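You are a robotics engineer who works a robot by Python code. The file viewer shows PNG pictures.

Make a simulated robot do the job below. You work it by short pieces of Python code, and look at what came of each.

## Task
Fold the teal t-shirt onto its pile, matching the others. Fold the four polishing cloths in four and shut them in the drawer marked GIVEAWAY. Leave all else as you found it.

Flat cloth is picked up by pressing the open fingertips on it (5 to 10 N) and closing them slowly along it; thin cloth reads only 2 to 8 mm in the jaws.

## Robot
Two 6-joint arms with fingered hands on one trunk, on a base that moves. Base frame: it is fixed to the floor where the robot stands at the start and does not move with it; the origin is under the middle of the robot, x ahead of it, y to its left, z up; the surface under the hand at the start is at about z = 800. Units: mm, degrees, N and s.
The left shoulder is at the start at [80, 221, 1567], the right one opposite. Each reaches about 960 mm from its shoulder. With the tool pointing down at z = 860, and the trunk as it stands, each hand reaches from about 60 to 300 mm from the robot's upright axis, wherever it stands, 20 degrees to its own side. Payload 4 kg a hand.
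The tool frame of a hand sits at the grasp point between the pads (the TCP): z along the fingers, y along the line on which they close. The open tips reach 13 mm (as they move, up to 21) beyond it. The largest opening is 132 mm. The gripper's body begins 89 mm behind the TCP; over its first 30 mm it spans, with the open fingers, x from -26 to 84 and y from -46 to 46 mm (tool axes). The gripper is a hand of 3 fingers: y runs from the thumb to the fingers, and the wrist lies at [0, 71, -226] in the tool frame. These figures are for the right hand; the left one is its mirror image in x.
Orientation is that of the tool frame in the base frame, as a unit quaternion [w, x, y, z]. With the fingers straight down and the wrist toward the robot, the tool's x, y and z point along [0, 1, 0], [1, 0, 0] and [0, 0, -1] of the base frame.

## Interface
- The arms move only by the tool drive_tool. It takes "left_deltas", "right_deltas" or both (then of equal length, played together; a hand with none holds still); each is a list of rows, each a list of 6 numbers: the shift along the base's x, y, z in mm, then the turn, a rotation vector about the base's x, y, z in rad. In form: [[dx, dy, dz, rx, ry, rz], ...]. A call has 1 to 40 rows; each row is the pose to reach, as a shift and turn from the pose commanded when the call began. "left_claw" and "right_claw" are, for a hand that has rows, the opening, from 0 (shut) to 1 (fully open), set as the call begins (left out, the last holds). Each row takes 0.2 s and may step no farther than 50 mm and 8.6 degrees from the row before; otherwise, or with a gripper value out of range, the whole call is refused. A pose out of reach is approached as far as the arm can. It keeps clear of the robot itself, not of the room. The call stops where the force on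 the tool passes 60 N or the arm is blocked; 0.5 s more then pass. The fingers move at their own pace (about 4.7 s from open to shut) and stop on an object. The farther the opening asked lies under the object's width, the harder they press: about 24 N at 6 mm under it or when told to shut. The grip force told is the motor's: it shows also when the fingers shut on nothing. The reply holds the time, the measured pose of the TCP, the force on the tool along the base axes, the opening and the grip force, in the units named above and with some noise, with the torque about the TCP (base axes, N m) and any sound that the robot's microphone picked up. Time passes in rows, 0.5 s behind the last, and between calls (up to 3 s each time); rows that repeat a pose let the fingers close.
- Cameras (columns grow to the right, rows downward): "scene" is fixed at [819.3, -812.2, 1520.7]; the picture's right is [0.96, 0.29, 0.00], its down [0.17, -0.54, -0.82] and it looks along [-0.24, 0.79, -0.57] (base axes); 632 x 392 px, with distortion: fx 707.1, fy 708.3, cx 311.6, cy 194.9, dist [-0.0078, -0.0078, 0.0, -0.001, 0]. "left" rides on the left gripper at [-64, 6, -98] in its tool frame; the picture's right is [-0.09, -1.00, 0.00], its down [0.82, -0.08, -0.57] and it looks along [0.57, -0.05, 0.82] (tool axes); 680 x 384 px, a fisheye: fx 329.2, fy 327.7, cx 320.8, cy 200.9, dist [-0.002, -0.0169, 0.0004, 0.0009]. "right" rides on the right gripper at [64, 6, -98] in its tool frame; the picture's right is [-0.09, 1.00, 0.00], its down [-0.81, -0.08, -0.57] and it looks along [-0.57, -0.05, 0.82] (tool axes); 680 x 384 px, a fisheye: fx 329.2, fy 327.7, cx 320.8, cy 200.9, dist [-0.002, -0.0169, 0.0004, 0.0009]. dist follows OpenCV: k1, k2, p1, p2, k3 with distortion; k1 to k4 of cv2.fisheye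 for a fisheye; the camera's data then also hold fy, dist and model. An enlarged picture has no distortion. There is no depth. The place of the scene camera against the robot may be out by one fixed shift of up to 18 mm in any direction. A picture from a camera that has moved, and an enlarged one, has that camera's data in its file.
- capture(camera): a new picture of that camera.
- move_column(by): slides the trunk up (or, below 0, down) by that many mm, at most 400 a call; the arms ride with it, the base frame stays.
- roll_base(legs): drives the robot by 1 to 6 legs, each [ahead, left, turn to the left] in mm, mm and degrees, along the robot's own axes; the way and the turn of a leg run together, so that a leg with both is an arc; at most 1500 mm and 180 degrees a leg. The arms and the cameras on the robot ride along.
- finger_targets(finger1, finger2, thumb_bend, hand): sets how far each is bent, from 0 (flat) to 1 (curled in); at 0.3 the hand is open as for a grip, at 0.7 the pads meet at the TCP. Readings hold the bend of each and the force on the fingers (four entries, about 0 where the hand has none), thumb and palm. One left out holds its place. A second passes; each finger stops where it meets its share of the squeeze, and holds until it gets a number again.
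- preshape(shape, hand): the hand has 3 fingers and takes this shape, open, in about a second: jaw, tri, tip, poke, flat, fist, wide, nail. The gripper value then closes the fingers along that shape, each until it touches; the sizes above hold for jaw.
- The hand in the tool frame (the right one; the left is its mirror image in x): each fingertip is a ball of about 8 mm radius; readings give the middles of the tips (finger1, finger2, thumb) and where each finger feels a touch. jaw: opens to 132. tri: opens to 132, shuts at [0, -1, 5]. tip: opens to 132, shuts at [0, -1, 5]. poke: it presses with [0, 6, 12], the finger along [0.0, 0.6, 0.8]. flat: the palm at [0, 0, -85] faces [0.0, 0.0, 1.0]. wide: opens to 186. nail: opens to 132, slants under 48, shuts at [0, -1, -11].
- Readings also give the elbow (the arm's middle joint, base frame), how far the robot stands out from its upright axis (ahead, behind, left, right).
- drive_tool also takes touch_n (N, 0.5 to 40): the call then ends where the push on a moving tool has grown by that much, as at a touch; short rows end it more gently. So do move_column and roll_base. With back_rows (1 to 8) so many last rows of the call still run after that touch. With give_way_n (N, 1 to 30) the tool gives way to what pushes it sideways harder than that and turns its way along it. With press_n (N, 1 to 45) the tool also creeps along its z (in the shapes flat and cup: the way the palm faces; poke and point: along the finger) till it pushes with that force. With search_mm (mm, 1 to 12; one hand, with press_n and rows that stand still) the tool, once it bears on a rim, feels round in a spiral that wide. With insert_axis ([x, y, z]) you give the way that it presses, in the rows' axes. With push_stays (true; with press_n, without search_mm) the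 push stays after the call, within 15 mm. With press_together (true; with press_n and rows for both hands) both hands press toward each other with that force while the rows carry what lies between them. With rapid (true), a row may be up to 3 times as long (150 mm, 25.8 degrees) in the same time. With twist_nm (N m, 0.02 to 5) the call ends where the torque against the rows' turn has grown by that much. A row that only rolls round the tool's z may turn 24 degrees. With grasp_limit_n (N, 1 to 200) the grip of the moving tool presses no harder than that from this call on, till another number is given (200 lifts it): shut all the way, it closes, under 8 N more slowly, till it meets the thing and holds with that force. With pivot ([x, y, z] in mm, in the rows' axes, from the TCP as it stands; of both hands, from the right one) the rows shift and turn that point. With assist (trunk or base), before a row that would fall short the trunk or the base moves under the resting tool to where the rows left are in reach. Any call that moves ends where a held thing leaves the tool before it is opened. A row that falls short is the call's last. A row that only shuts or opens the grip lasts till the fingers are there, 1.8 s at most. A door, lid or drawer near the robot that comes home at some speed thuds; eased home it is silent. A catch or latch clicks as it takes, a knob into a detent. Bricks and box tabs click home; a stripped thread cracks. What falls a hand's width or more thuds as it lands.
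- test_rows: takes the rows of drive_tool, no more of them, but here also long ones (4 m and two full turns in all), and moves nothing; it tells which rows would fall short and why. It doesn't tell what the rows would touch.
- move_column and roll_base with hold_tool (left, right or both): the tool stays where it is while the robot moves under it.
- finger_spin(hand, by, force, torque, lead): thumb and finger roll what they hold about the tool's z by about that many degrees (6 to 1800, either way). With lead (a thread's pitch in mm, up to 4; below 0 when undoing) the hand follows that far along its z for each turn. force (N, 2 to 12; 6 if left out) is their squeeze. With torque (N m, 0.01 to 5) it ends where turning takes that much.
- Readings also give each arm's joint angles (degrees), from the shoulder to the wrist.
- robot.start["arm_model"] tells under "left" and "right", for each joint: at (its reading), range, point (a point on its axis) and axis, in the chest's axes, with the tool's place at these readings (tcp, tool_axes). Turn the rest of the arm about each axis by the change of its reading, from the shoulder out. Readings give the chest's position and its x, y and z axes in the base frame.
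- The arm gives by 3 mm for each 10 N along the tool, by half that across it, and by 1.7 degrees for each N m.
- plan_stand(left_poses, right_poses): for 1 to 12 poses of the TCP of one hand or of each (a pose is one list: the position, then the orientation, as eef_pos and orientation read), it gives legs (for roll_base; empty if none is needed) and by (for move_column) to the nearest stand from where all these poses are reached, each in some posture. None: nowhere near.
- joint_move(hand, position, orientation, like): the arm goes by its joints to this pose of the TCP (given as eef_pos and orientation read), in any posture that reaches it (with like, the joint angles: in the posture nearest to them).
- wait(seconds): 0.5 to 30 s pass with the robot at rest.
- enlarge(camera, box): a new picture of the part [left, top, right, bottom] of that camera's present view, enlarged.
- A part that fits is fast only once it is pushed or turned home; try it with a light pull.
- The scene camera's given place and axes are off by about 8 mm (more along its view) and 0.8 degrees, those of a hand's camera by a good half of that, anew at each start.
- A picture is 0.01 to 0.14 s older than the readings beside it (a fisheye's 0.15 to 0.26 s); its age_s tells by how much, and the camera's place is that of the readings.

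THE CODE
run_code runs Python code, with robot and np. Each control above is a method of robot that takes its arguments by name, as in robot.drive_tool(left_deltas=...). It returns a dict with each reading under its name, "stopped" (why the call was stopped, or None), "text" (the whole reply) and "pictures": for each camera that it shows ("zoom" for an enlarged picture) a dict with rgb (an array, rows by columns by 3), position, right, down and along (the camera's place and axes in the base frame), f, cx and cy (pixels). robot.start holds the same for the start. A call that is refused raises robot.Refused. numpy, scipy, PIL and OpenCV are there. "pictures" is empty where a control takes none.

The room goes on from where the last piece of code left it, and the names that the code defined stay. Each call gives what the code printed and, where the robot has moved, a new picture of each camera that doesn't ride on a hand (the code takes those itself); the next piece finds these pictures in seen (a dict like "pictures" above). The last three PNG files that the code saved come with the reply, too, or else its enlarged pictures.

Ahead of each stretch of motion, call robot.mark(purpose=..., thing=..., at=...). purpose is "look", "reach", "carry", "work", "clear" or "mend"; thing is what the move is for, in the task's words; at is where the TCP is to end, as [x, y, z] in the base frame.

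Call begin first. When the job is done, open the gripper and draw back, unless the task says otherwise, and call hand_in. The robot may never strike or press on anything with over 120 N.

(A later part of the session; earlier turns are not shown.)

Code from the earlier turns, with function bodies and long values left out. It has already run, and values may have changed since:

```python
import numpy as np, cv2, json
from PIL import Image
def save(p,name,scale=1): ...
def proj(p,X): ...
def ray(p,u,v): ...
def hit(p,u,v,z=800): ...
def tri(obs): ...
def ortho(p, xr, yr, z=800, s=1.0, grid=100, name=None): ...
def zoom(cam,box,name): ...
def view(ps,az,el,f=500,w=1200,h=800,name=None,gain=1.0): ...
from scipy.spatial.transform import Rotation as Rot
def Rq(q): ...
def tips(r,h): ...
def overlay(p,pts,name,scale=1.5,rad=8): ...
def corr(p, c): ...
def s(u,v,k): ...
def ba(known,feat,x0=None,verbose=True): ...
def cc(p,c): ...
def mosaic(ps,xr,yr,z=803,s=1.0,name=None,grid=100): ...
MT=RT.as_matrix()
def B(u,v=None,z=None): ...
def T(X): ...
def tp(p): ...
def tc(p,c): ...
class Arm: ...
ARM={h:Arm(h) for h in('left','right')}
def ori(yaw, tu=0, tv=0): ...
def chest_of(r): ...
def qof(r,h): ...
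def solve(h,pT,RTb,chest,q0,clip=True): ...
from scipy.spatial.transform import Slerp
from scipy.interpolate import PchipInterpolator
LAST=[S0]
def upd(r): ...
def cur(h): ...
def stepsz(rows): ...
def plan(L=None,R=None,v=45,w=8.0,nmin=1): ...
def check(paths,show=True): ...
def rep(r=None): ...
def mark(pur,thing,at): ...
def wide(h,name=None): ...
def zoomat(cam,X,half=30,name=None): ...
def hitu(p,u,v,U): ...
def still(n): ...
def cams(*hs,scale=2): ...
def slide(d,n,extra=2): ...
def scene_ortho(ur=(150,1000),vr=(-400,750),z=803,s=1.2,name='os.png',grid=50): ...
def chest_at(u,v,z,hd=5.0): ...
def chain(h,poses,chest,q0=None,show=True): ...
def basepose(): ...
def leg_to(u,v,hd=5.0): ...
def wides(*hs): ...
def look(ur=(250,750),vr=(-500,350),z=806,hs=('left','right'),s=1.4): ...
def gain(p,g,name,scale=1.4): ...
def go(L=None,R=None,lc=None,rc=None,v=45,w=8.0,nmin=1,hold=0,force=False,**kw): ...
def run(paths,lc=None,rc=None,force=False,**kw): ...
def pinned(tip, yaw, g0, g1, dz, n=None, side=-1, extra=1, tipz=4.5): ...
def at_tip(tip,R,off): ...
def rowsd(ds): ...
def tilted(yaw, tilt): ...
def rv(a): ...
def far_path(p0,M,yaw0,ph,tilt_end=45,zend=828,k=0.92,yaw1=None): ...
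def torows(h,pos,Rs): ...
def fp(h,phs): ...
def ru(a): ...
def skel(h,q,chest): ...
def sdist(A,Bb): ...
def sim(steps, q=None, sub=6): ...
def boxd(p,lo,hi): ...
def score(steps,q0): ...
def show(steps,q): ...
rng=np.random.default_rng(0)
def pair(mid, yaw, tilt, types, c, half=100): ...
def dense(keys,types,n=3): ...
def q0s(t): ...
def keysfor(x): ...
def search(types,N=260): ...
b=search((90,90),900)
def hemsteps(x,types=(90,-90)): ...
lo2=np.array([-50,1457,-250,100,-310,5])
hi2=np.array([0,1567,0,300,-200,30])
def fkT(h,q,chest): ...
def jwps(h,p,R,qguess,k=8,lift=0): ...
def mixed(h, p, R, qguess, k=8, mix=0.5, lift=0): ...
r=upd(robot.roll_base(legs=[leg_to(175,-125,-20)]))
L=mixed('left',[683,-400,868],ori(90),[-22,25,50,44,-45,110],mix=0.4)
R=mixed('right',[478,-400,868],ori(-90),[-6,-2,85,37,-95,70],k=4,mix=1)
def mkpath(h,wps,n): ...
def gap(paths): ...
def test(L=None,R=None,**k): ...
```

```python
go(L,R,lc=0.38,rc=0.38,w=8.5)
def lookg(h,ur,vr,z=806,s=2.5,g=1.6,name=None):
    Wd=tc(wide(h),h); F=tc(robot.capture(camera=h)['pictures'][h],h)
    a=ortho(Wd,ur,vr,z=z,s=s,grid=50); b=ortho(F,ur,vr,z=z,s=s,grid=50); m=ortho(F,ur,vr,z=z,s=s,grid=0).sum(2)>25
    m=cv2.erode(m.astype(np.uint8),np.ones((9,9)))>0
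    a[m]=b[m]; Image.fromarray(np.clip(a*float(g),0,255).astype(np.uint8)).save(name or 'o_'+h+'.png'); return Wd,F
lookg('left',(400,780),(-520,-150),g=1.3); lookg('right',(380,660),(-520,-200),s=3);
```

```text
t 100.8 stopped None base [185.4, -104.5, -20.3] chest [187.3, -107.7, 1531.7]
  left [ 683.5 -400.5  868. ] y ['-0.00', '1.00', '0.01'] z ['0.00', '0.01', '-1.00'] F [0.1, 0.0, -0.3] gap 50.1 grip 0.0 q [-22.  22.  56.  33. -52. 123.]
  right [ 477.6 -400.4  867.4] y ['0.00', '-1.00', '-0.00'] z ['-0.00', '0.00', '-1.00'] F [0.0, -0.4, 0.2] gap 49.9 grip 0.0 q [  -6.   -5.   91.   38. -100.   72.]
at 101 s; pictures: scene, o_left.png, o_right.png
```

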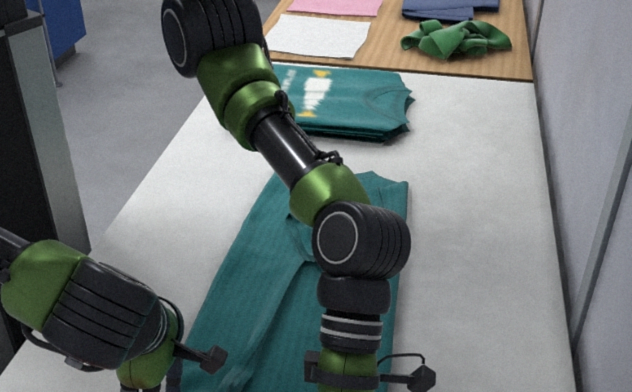

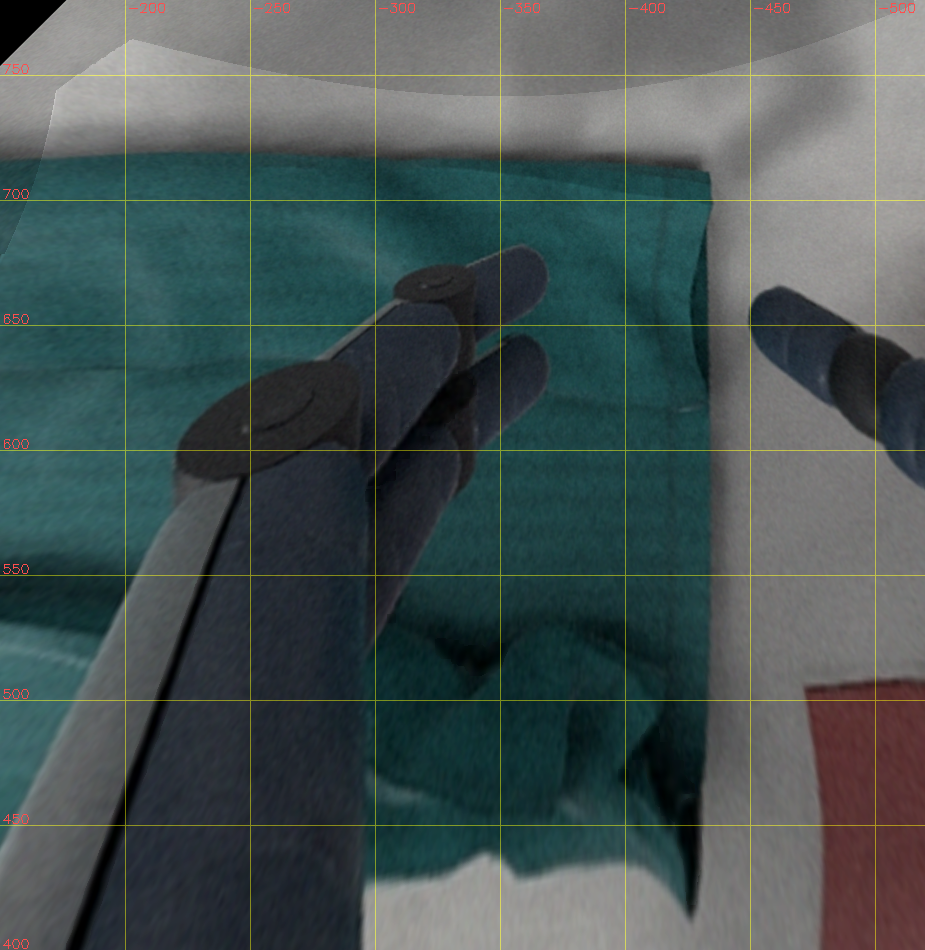

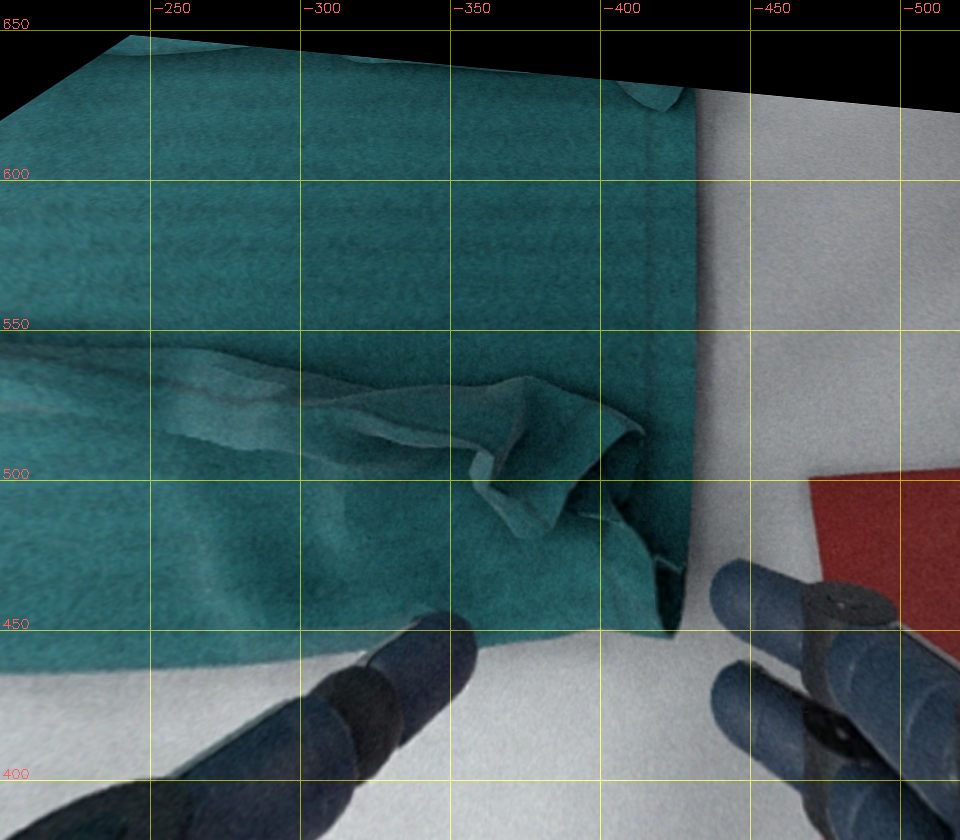

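```python
mark('mend','teal t-shirt',[575,-368,823])
R=[([464,-360,845],None,1),([466,-357,828],None,1.7),([492,-358,824],None,2.7),([572,-368,823],None,5),([565,-374,852],None,6),([500,-392,858],None,7.5)]
L=[([700,-400,868],None,5),([690,-398,858],None,7.5)]
test(L,R,v=18)
go(None,R,v=18)
lookg('right',(380,660),(-520,-200),s=3);
```

```text
left n 25 max err 0 min margin 49 q min [-22.  23.  51.  33. -52. 120.] max [-21.  26.  55.  35. -50. 122.] end [-21.  25.  51.  35. -50. 120.]
right n 25 max err 0 min margin 17 q min [-14.  -7.  65.  38. -98.  72.] max [ -7.  11.  91.  39. -86.  75.] end [ -8.  -1.  85.  38. -97.  73.]
gap -2
every row is in reach
t 106.3 stopped None base [185.4, -104.5, -20.3] chest [187.2, -107.6, 1531.7]
  left [ 683.  -400.5  867.8] y ['0.00', '1.00', '0.01'] z ['0.00', '0.01', '-1.00'] F [0.3, 0.3, 0.0] gap 50.1 grip 0.0 q [-22.  22.  57.  33. -52. 123.]
  right [ 500.2 -392.1  858.5] y ['0.00', '-1.00', '-0.00'] z ['0.00', '0.00', '-1.00'] F [0.4, -0.7, 0.2] gap 50.1 grip 0.0 q [ -8.  -2.  86.  38. -97.  73.]
at 106 s; pictures: scene, o_right.png
```

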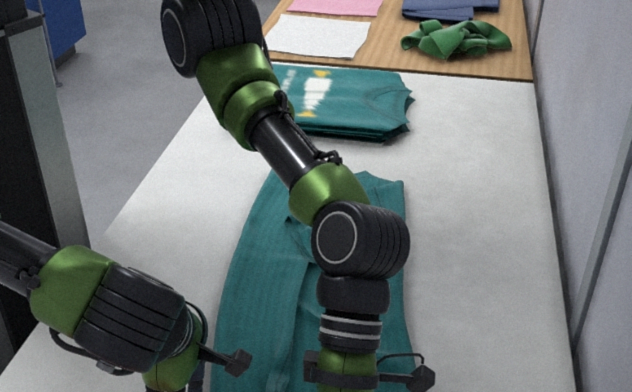

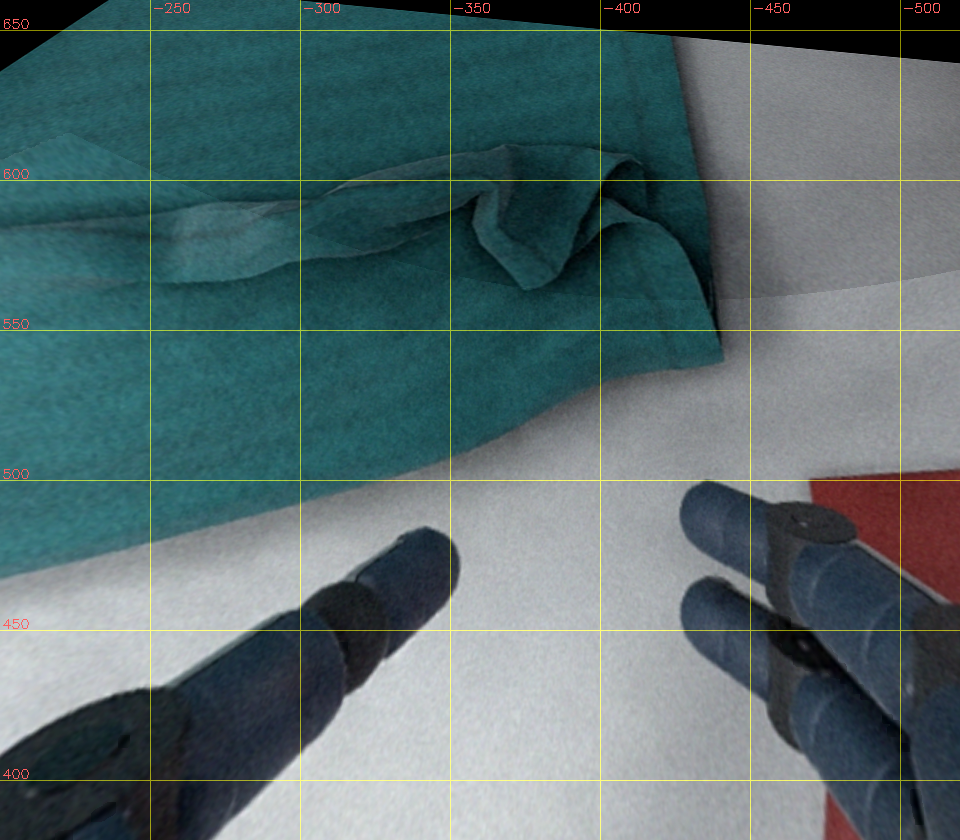

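```python
lookg('left',(400,850),(-520,100),s=2,g=1.3)
scene_ortho(ur=(350,850),vr=(-350,350),z=808,s=1.7);
```

```text
at 106 s; pictures: o_left.png, os.png
```

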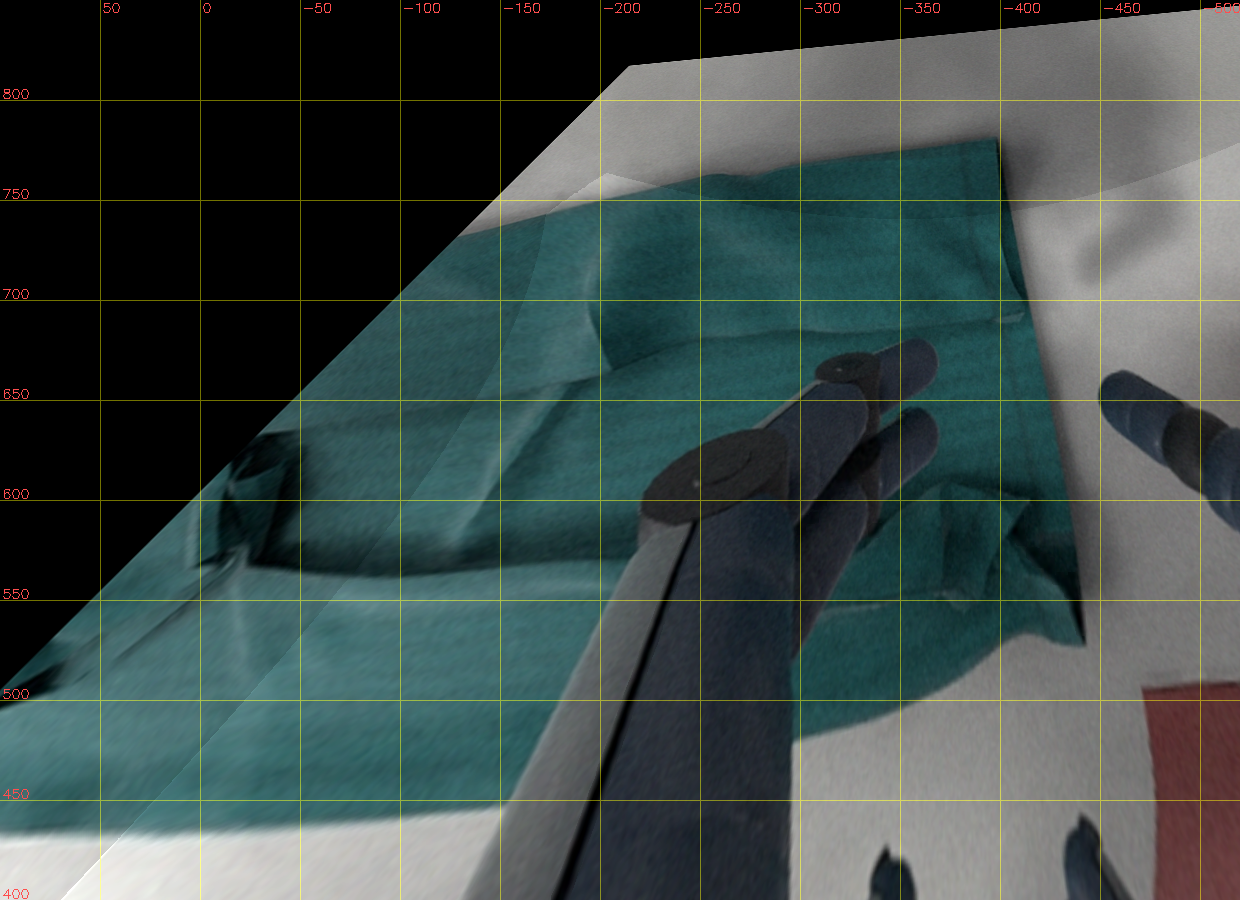

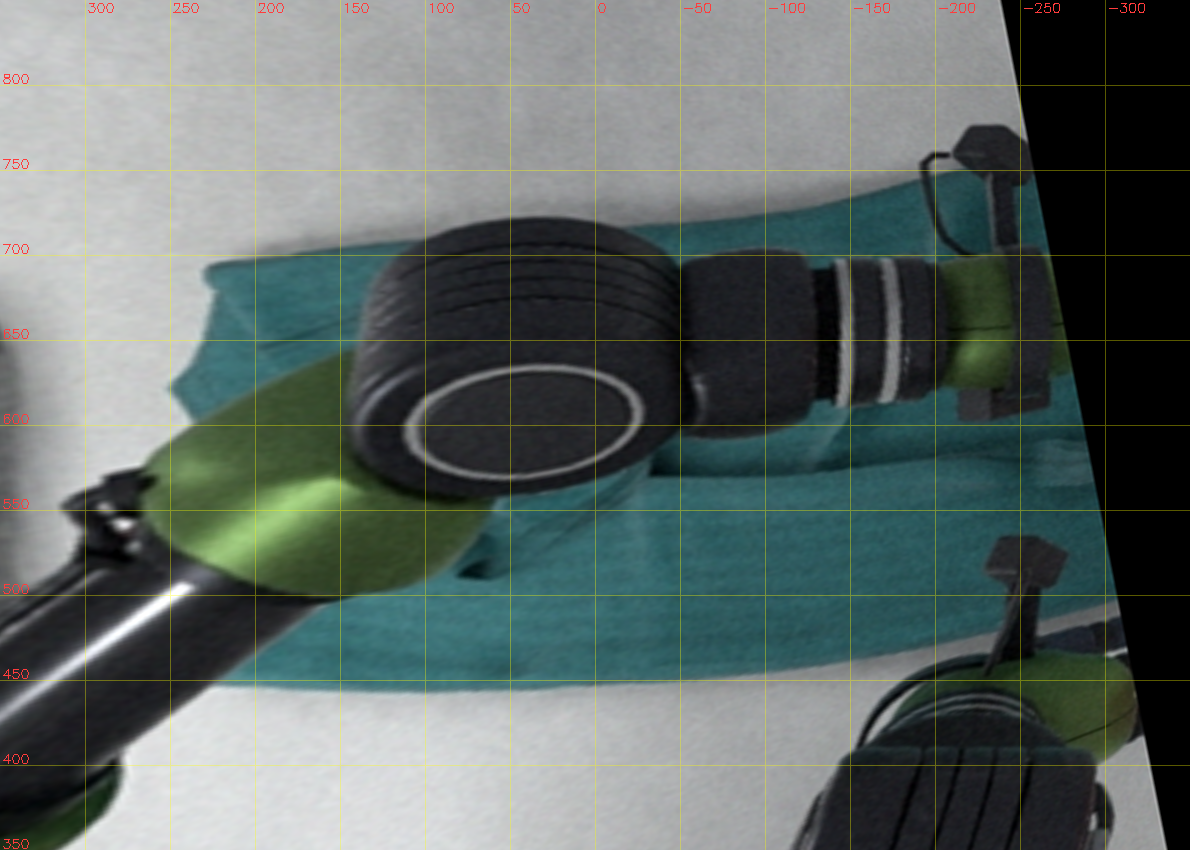

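```python
L=[([725,-378,850],ori(98),1),([739,-368,824],ori(100),2)]; R=[([540,-397,852],ori(-83),1),([552,-398,826],ori(-80),2)]
test(L,R,v=20)
```

```text
left n 7 max err 0 min margin 32 q min [-21.  24.  34.  34. -51. 116.] max [-16.  31.  54.  40. -39. 122.] end [-16.  31.  34.  40. -39. 116.]
right n 7 max err 0 min margin 17 q min [-10.   0.  66.  36. -98.  62.] max [ -8.  10.  84.  38. -95.  72.] end [-10.  10.  66.  36. -95.  62.]
gap 46
every row is in reach
at 106 s; pictures: scene
```

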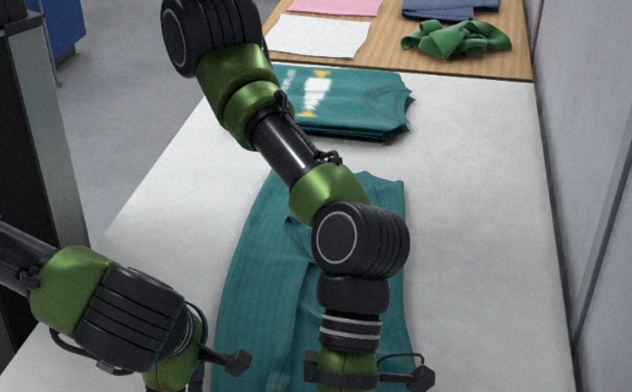

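```python
mark('reach','teal t-shirt',[739,-368,818])
L=[([735,-371,858],ori(99),1.4),([739,-368,845],ori(100),2),([739,-368,822],ori(100),2.8)]; R=[([548,-398,856],ori(-81),1.4),([552,-398,845],ori(-80),2),([552,-398,823],ori(-80),2.8)]
go(L,R,v=18)
r=upd(robot.drive_tool(left_deltas=still(5),right_deltas=still(5),press_n=7)); rep(r)
print(r['left_wrist_torque'],r['right_wrist_torque'])
for h in('left','right'): gain(robot.capture(camera=h)['pictures'][h],1.5,h+'.png',2)
```

```text
t 109.2 stopped None base [185.4, -104.5, -20.3] chest [187.9, -107.6, 1531.7]
  left [ 739.2 -368.8  821.6] y ['-0.17', '0.98', '-0.00'] z ['0.00', '-0.00', '-1.00'] F [0.2, 0.1, 0.6] gap 50.1 grip 0.1 q [-16.  29.  37.  39. -39. 116.]
  right [ 552.6 -397.6  822.8] y ['0.17', '-0.99', '-0.00'] z ['-0.00', '0.00', '-1.00'] F [0.1, -0.6, 0.7] gap 50.1 grip 0.1 q [-10.  10.  66.  36. -94.  62.]
t 110.8 stopped None base [185.4, -104.5, -20.3] chest [186.1, -106.8, 1531.8]
  left [ 739.5 -368.9  817.9] y ['-0.17', '0.98', '-0.00'] z ['0.00', '0.00', '-1.00'] F [-1.4, 1.4, 8.1] gap 50.7 grip 0.1 q [-16.  31.  33.  41. -38. 115.]
  right [ 552.6 -398.3  817.6] y ['0.17', '-0.99', '-0.00'] z ['-0.00', '0.00', '-1.00'] F [-1.2, -0.4, 6.3] gap 50.5 grip 0.1 q [-10.  11.  64.  36. -94.  61.]
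[0.16, 0.02, 0.04] [0.05, -0.03, 0.0]
at 111 s; pictures: scene, left.png, right.png
```

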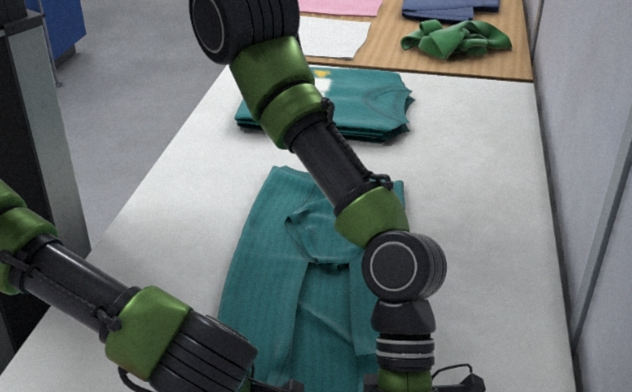

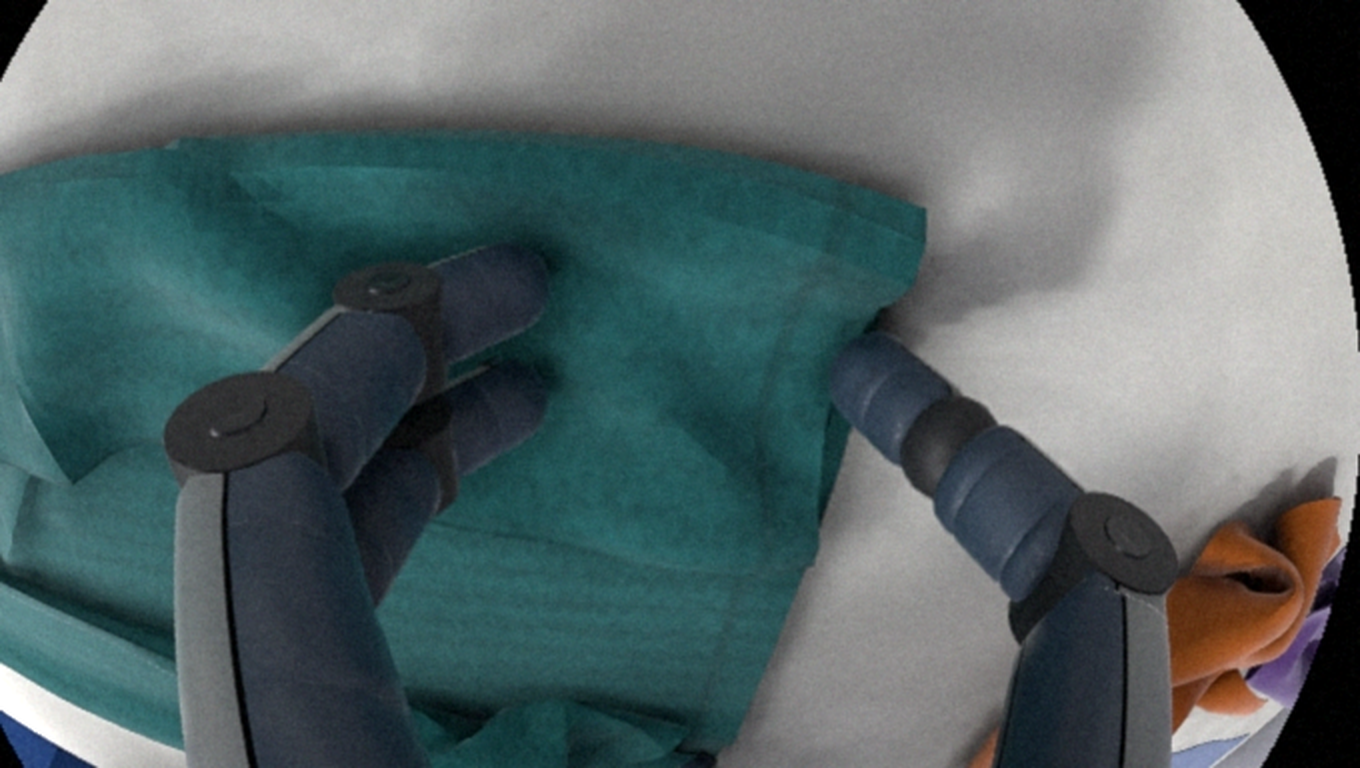

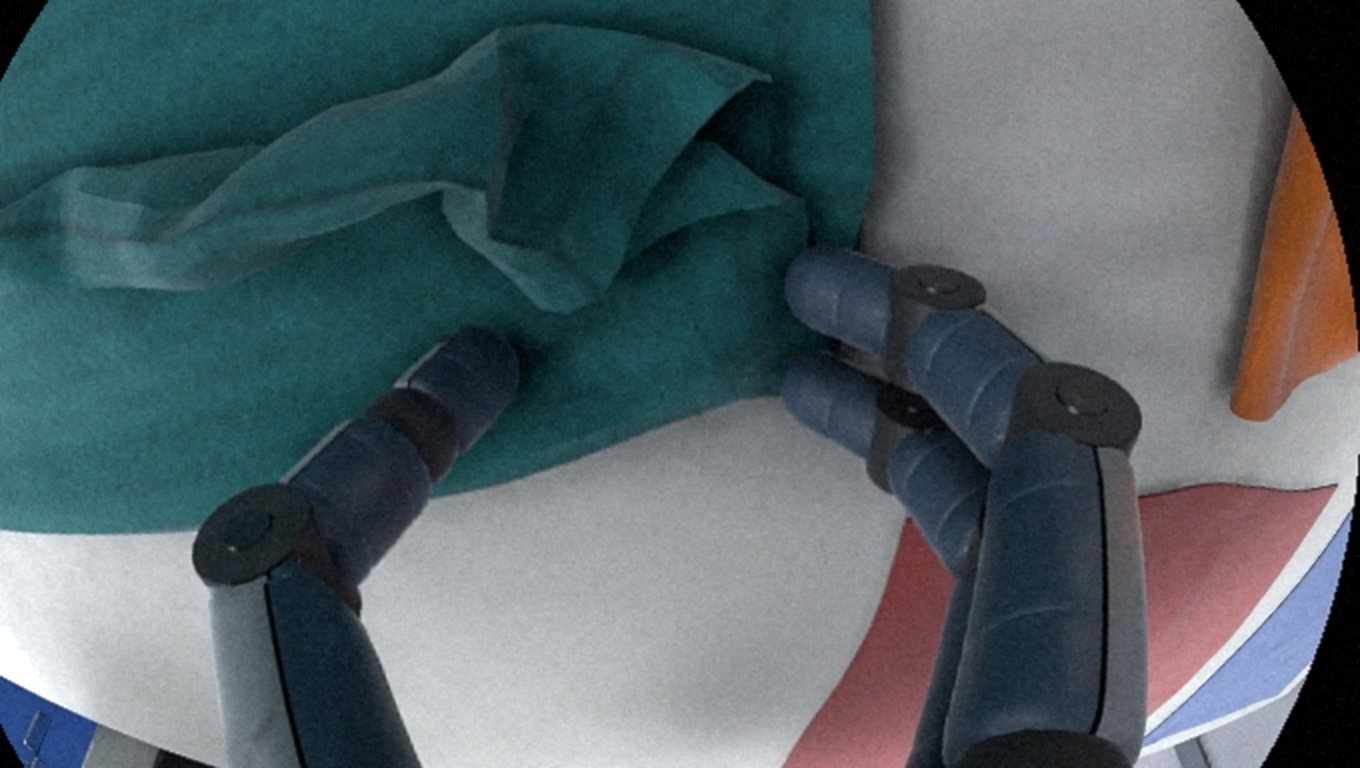

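```python
mark('work','teal t-shirt',[739,-368,818])
r=upd(robot.drive_tool(left_deltas=still(11),right_deltas=still(11),left_claw=0,right_claw=0,press_n=7)); rep(r)
for h in('left','right'): gain(robot.capture(camera=h)['pictures'][h],1.5,h+'.png',2)
```

```text
t 115.8 stopped None base [185.4, -104.5, -20.3] chest [186.3, -106.9, 1531.7]
  left [ 740.  -368.9  817.8] y ['-0.17', '0.98', '-0.00'] z ['0.00', '-0.00', '-1.00'] F [-0.5, 1.1, 7.6] gap 5.1 grip 23.9 q [-16.  31.  33.  41. -38. 114.]
  right [ 553.3 -398.2  817.5] y ['0.17', '-0.99', '0.00'] z ['0.00', '-0.00', '-1.00'] F [0.0, -0.3, 6.4] gap 6.0 grip 24.0 q [-10.  10.  64.  36. -93.  61.]
at 116 s; pictures: scene, left.png, right.png
```

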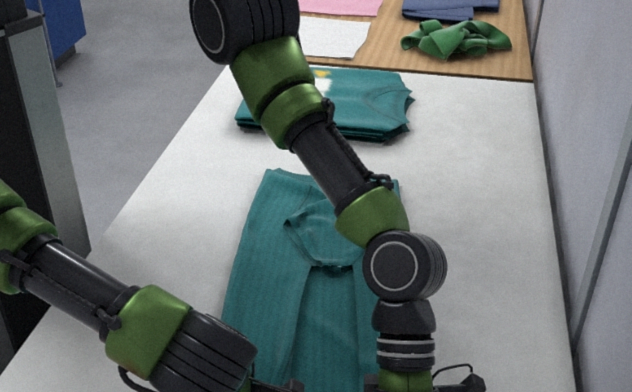

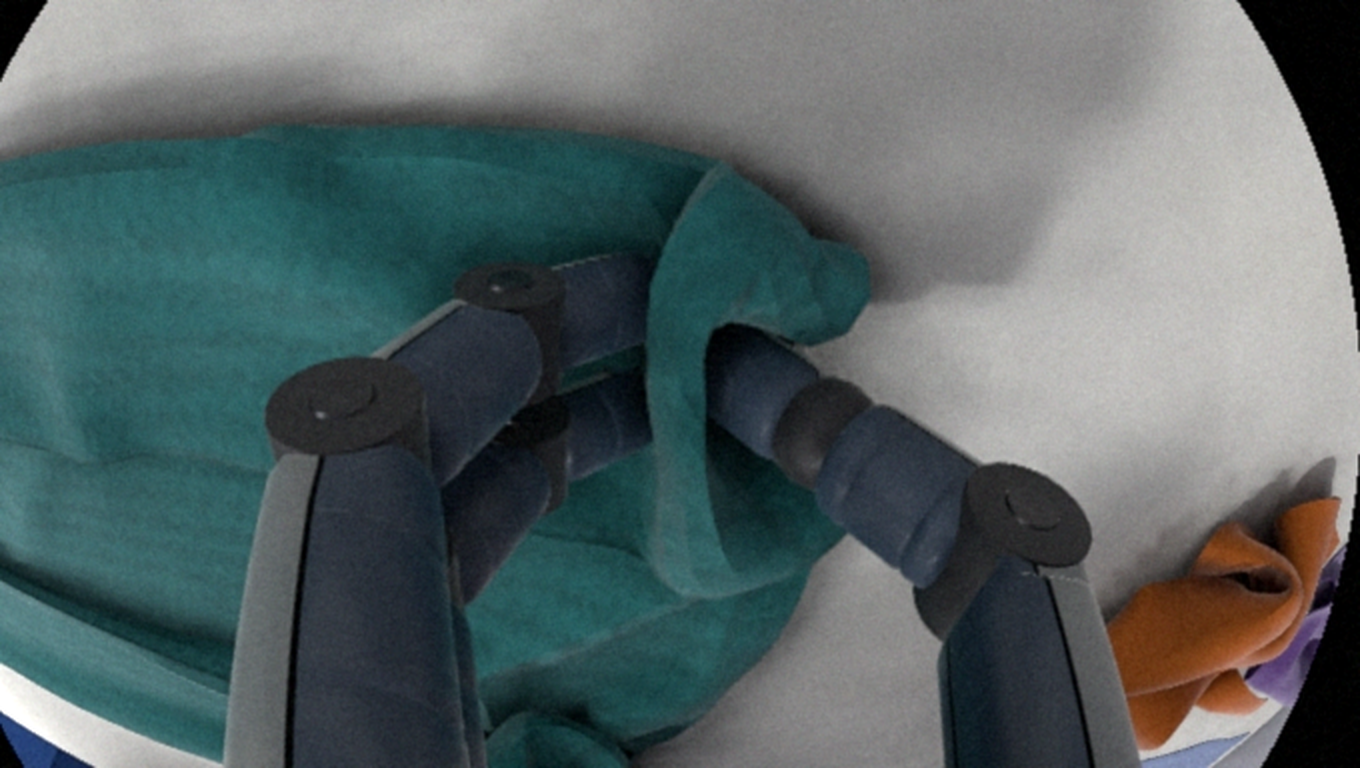

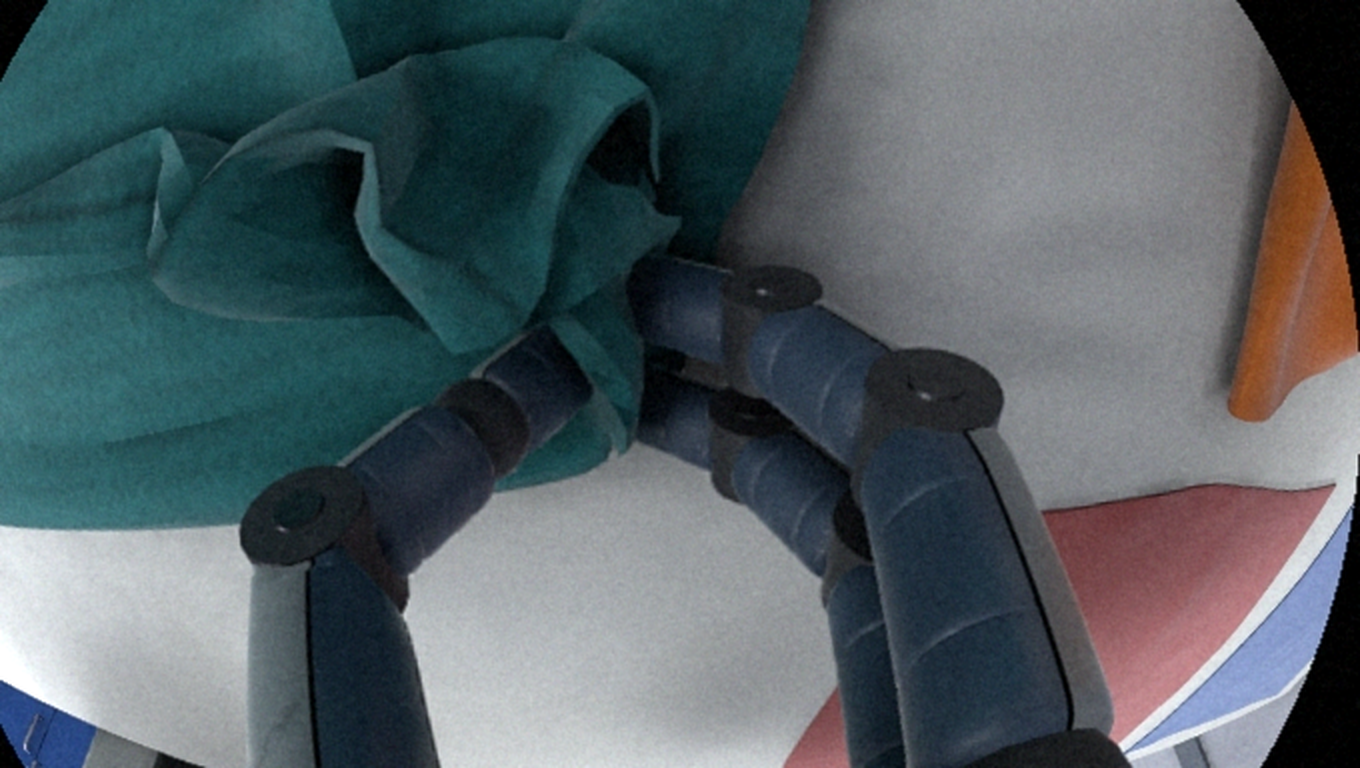

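```python
mark('mend','teal t-shirt',[672,-402,850])
L=[([730,-378,838],ori(99),1),([672,-402,850],ori(90),3)]; R=[([542,-398,838],ori(-81),1),([466,-402,850],ori(-90),3)]
go(L,R,v=16)
scene_ortho(ur=(350,850),vr=(-350,350),z=808,s=1.7)
lookg('left',(400,850),(-520,100),s=2,g=1.3);
```

```text
t 118.5 stopped None base [185.5, -104.5, -20.3] chest [187.0, -107.7, 1531.7]
  left [ 670.8 -401.4  847.3] y ['-0.00', '1.00', '0.00'] z ['-0.01', '0.00', '-1.00'] F [0.0, 0.6, -0.4] gap 5.1 grip 24.2 q [-23.  22.  53.  35. -48. 122.]
  right [ 464.8 -401.7  847.1] y ['0.00', '-1.00', '-0.01'] z ['-0.00', '0.01', '-1.00'] F [0.7, 0.2, 0.1] gap 5.8 grip 23.9 q [ -5.  -6.  89.  38. -98.  69.]
at 118 s; pictures: scene, os.png, o_left.png
```

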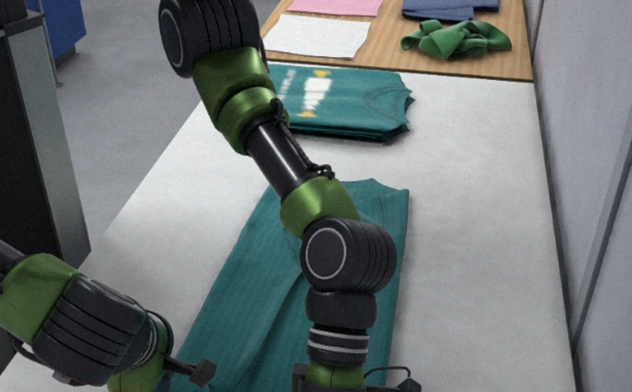

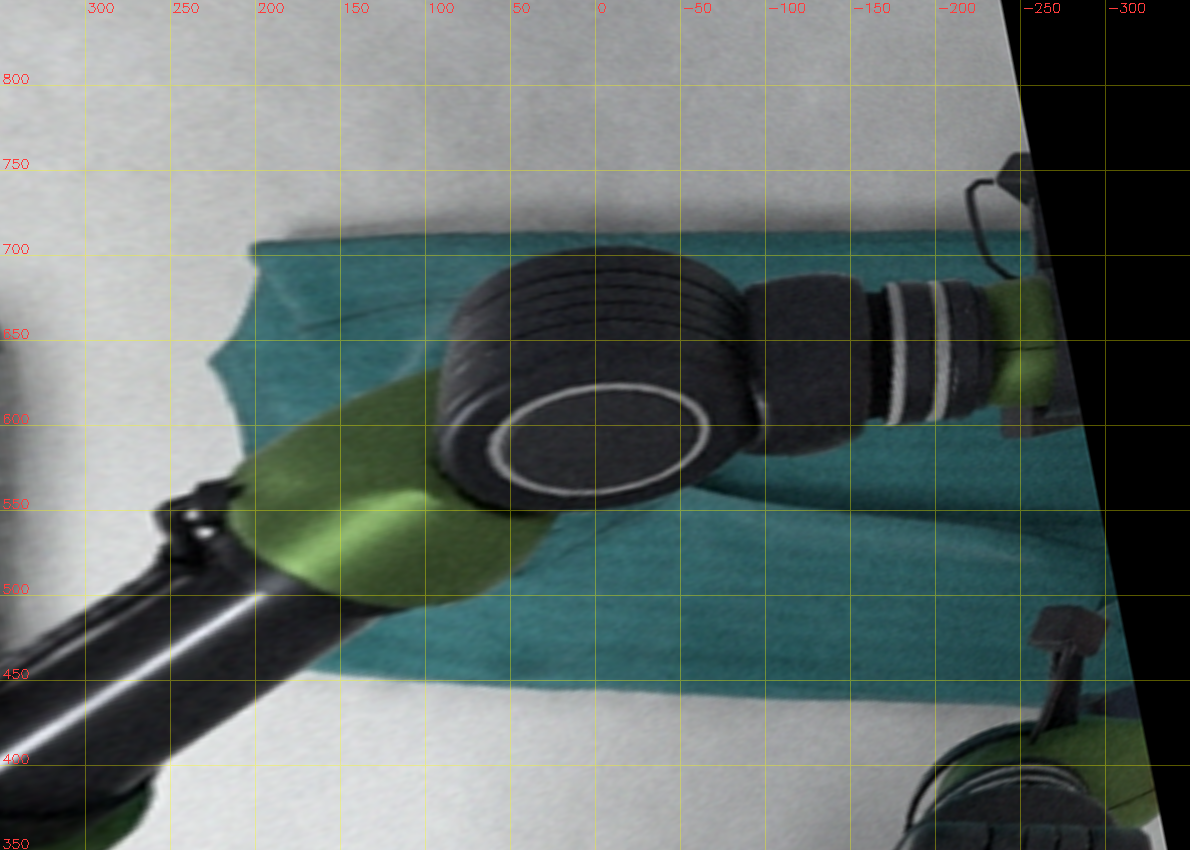

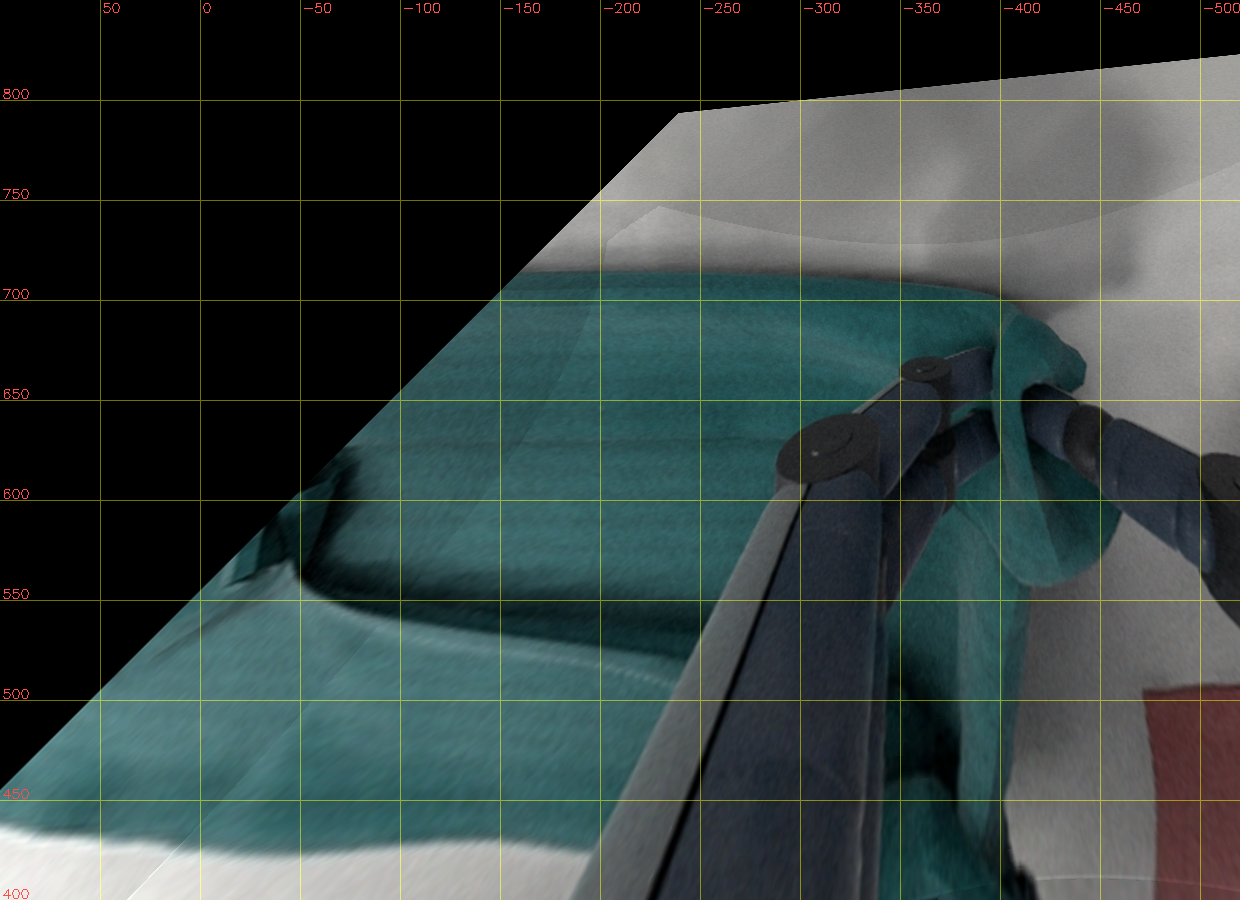

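```python
def bothw(lst,ul=673,ur=468,tl=90,tr=-90):
    return [([ul,v,z],ru(-t)@ori(tl),k) for v,z,t,k in lst],[([ur,v,z],ru(-t)@ori(tr),k) for v,z,t,k in lst]
mark('work','teal t-shirt',[673,-305,960])
L,R=bothw([(-368,905,8,1),(-305,960,22,2.3)])
test(L,R,v=25); go(L,R,v=25)
mark('work','teal t-shirt',[673,40,960])
r=upd(robot.roll_base(legs=[leg_to(175,225,-20.3)])); rep(r); print(basepose())
zs=zoom('scene',(180,130,480,392),'zs.png'); gain(zs,1.3,'zs.png',1.6)
lookg('left',(400,850),(-320,300),s=2,g=1.3);
```

```text
left n 8 max err 0 min margin 50 q min [-22.   1.  55.  36. -65. 109.] max [ -6.  21.  93.  57. -50. 121.] end [ -6.   1.  93.  57. -65. 109.]
right n 8 max err 0 min margin 16 q min [-38. -10.  90.  18. -99.  71.] max [ -6.  -6. 111.  37. -98. 106.] end [-38.  -8. 111.  18. -99. 106.]
gap 66
every row is in reach
t 120.6 stopped None base [185.4, -104.5, -20.3] chest [186.6, -106.5, 1531.7]
  left [ 673.1 -304.8  960.2] y ['0.00', '0.93', '-0.38'] z ['0.00', '-0.38', '-0.93'] F [-0.1, -1.1, -0.4] gap 5.0 grip 24.0 q [ -6.   0.  94.  56. -65. 109.]
  right [ 468.2 -304.9  959.7] y ['0.00', '-0.93', '0.38'] z ['-0.00', '-0.38', '-0.93'] F [1.1, -0.1, -0.6] gap 6.1 grip 24.1 q [-38.  -9. 112.  18. -99. 106.]
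t 123.1 stopped None base [150.4, 233.3, -19.9] chest [150.3, 227.5, 1531.7]
  left [667.3  35.6 959.8] y ['-0.01', '0.93', '-0.38'] z ['0.01', '-0.38', '-0.93'] F [0.1, -0.9, -0.2] gap 5.0 grip 24.1 q [ -6.   0.  94.  57. -65. 109.]
  right [462.4  34.2 959.4] y ['0.01', '-0.93', '0.38'] z ['0.00', '-0.38', '-0.93'] F [-0.1, 0.4, -0.4] gap 6.0 grip 23.9 q [-38.  -9. 112.  17. -99. 106.]
(array([170.2, 219.3]), -19.9)
at 123 s; pictures: scene, zs.png, o_left.png
```

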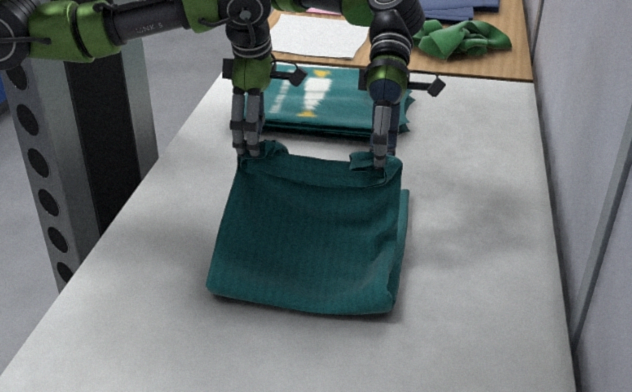

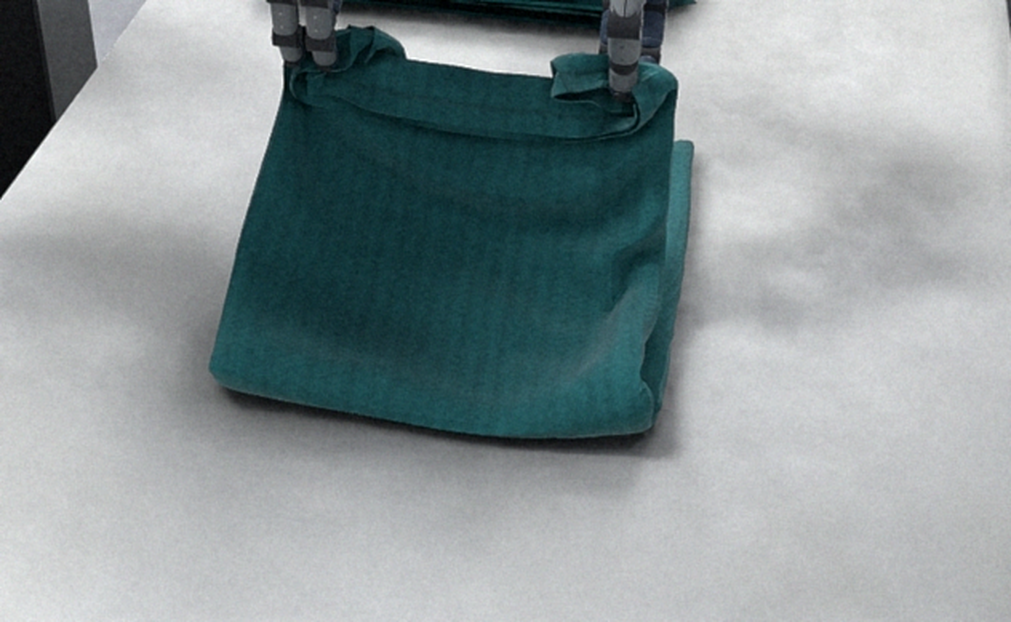

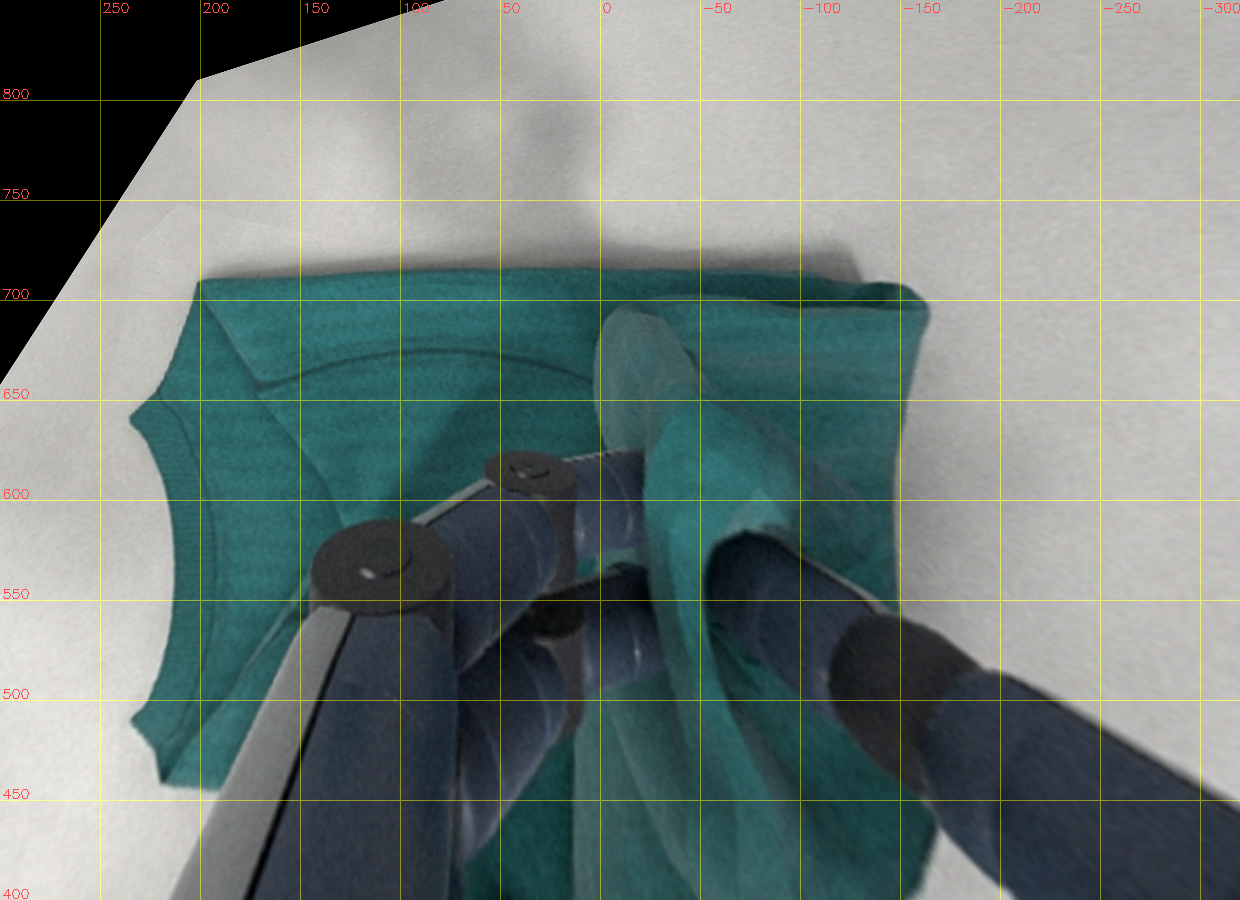

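```python
mark('work','teal t-shirt',[678,118,855])
L,R=bothw([(82,920,30,1),(118,856,40,2.2)],678,474)
test(L,R,v=20); go(L,R,v=20)
zs=zoom('scene',(180,130,480,392),'zs.png'); gain(zs,1.3,'zs.png',1.6)
lookg('left',(400,850),(-320,300),z=815,s=2,g=1.3); scene_ortho(ur=(350,850),vr=(-350,350),z=815,s=1.7);
```

```text
left n 9 max err 0 min margin 39 q min [ -4.  -1.  62.  59. -76.  67.] max [ 14.   3.  92.  85. -65. 107.] end [ 14.   3.  62.  85. -76.  67.]
right n 9 max err 0 min margin 17 q min [-59.  -8.  77.  -0. -98. 107.] max [-39.   4. 110.  17. -82. 125.] end [-59.   4.  77.  -0. -82. 125.]
gap 28
every row is in reach
t 126.4 stopped None base [150.4, 233.6, -19.9] chest [150.2, 231.8, 1531.7]
  left [677.9 120.1 855.9] y ['-0.00', '0.77', '-0.64'] z ['0.00', '-0.64', '-0.77'] F [1.2, -0.9, -0.7] gap 4.8 grip 24.1 q [ 14.   2.  64.  85. -76.  68.]
  right [474.1 120.6 856.3] y ['-0.00', '-0.77', '0.64'] z ['-0.00', '-0.64', '-0.77'] F [0.1, 0.6, -0.2] gap 5.8 grip 24.3 q [-60.   4.  78.  -0. -82. 125.]
at 127 s; pictures: scene, zs.png, o_left.png, os.png
```

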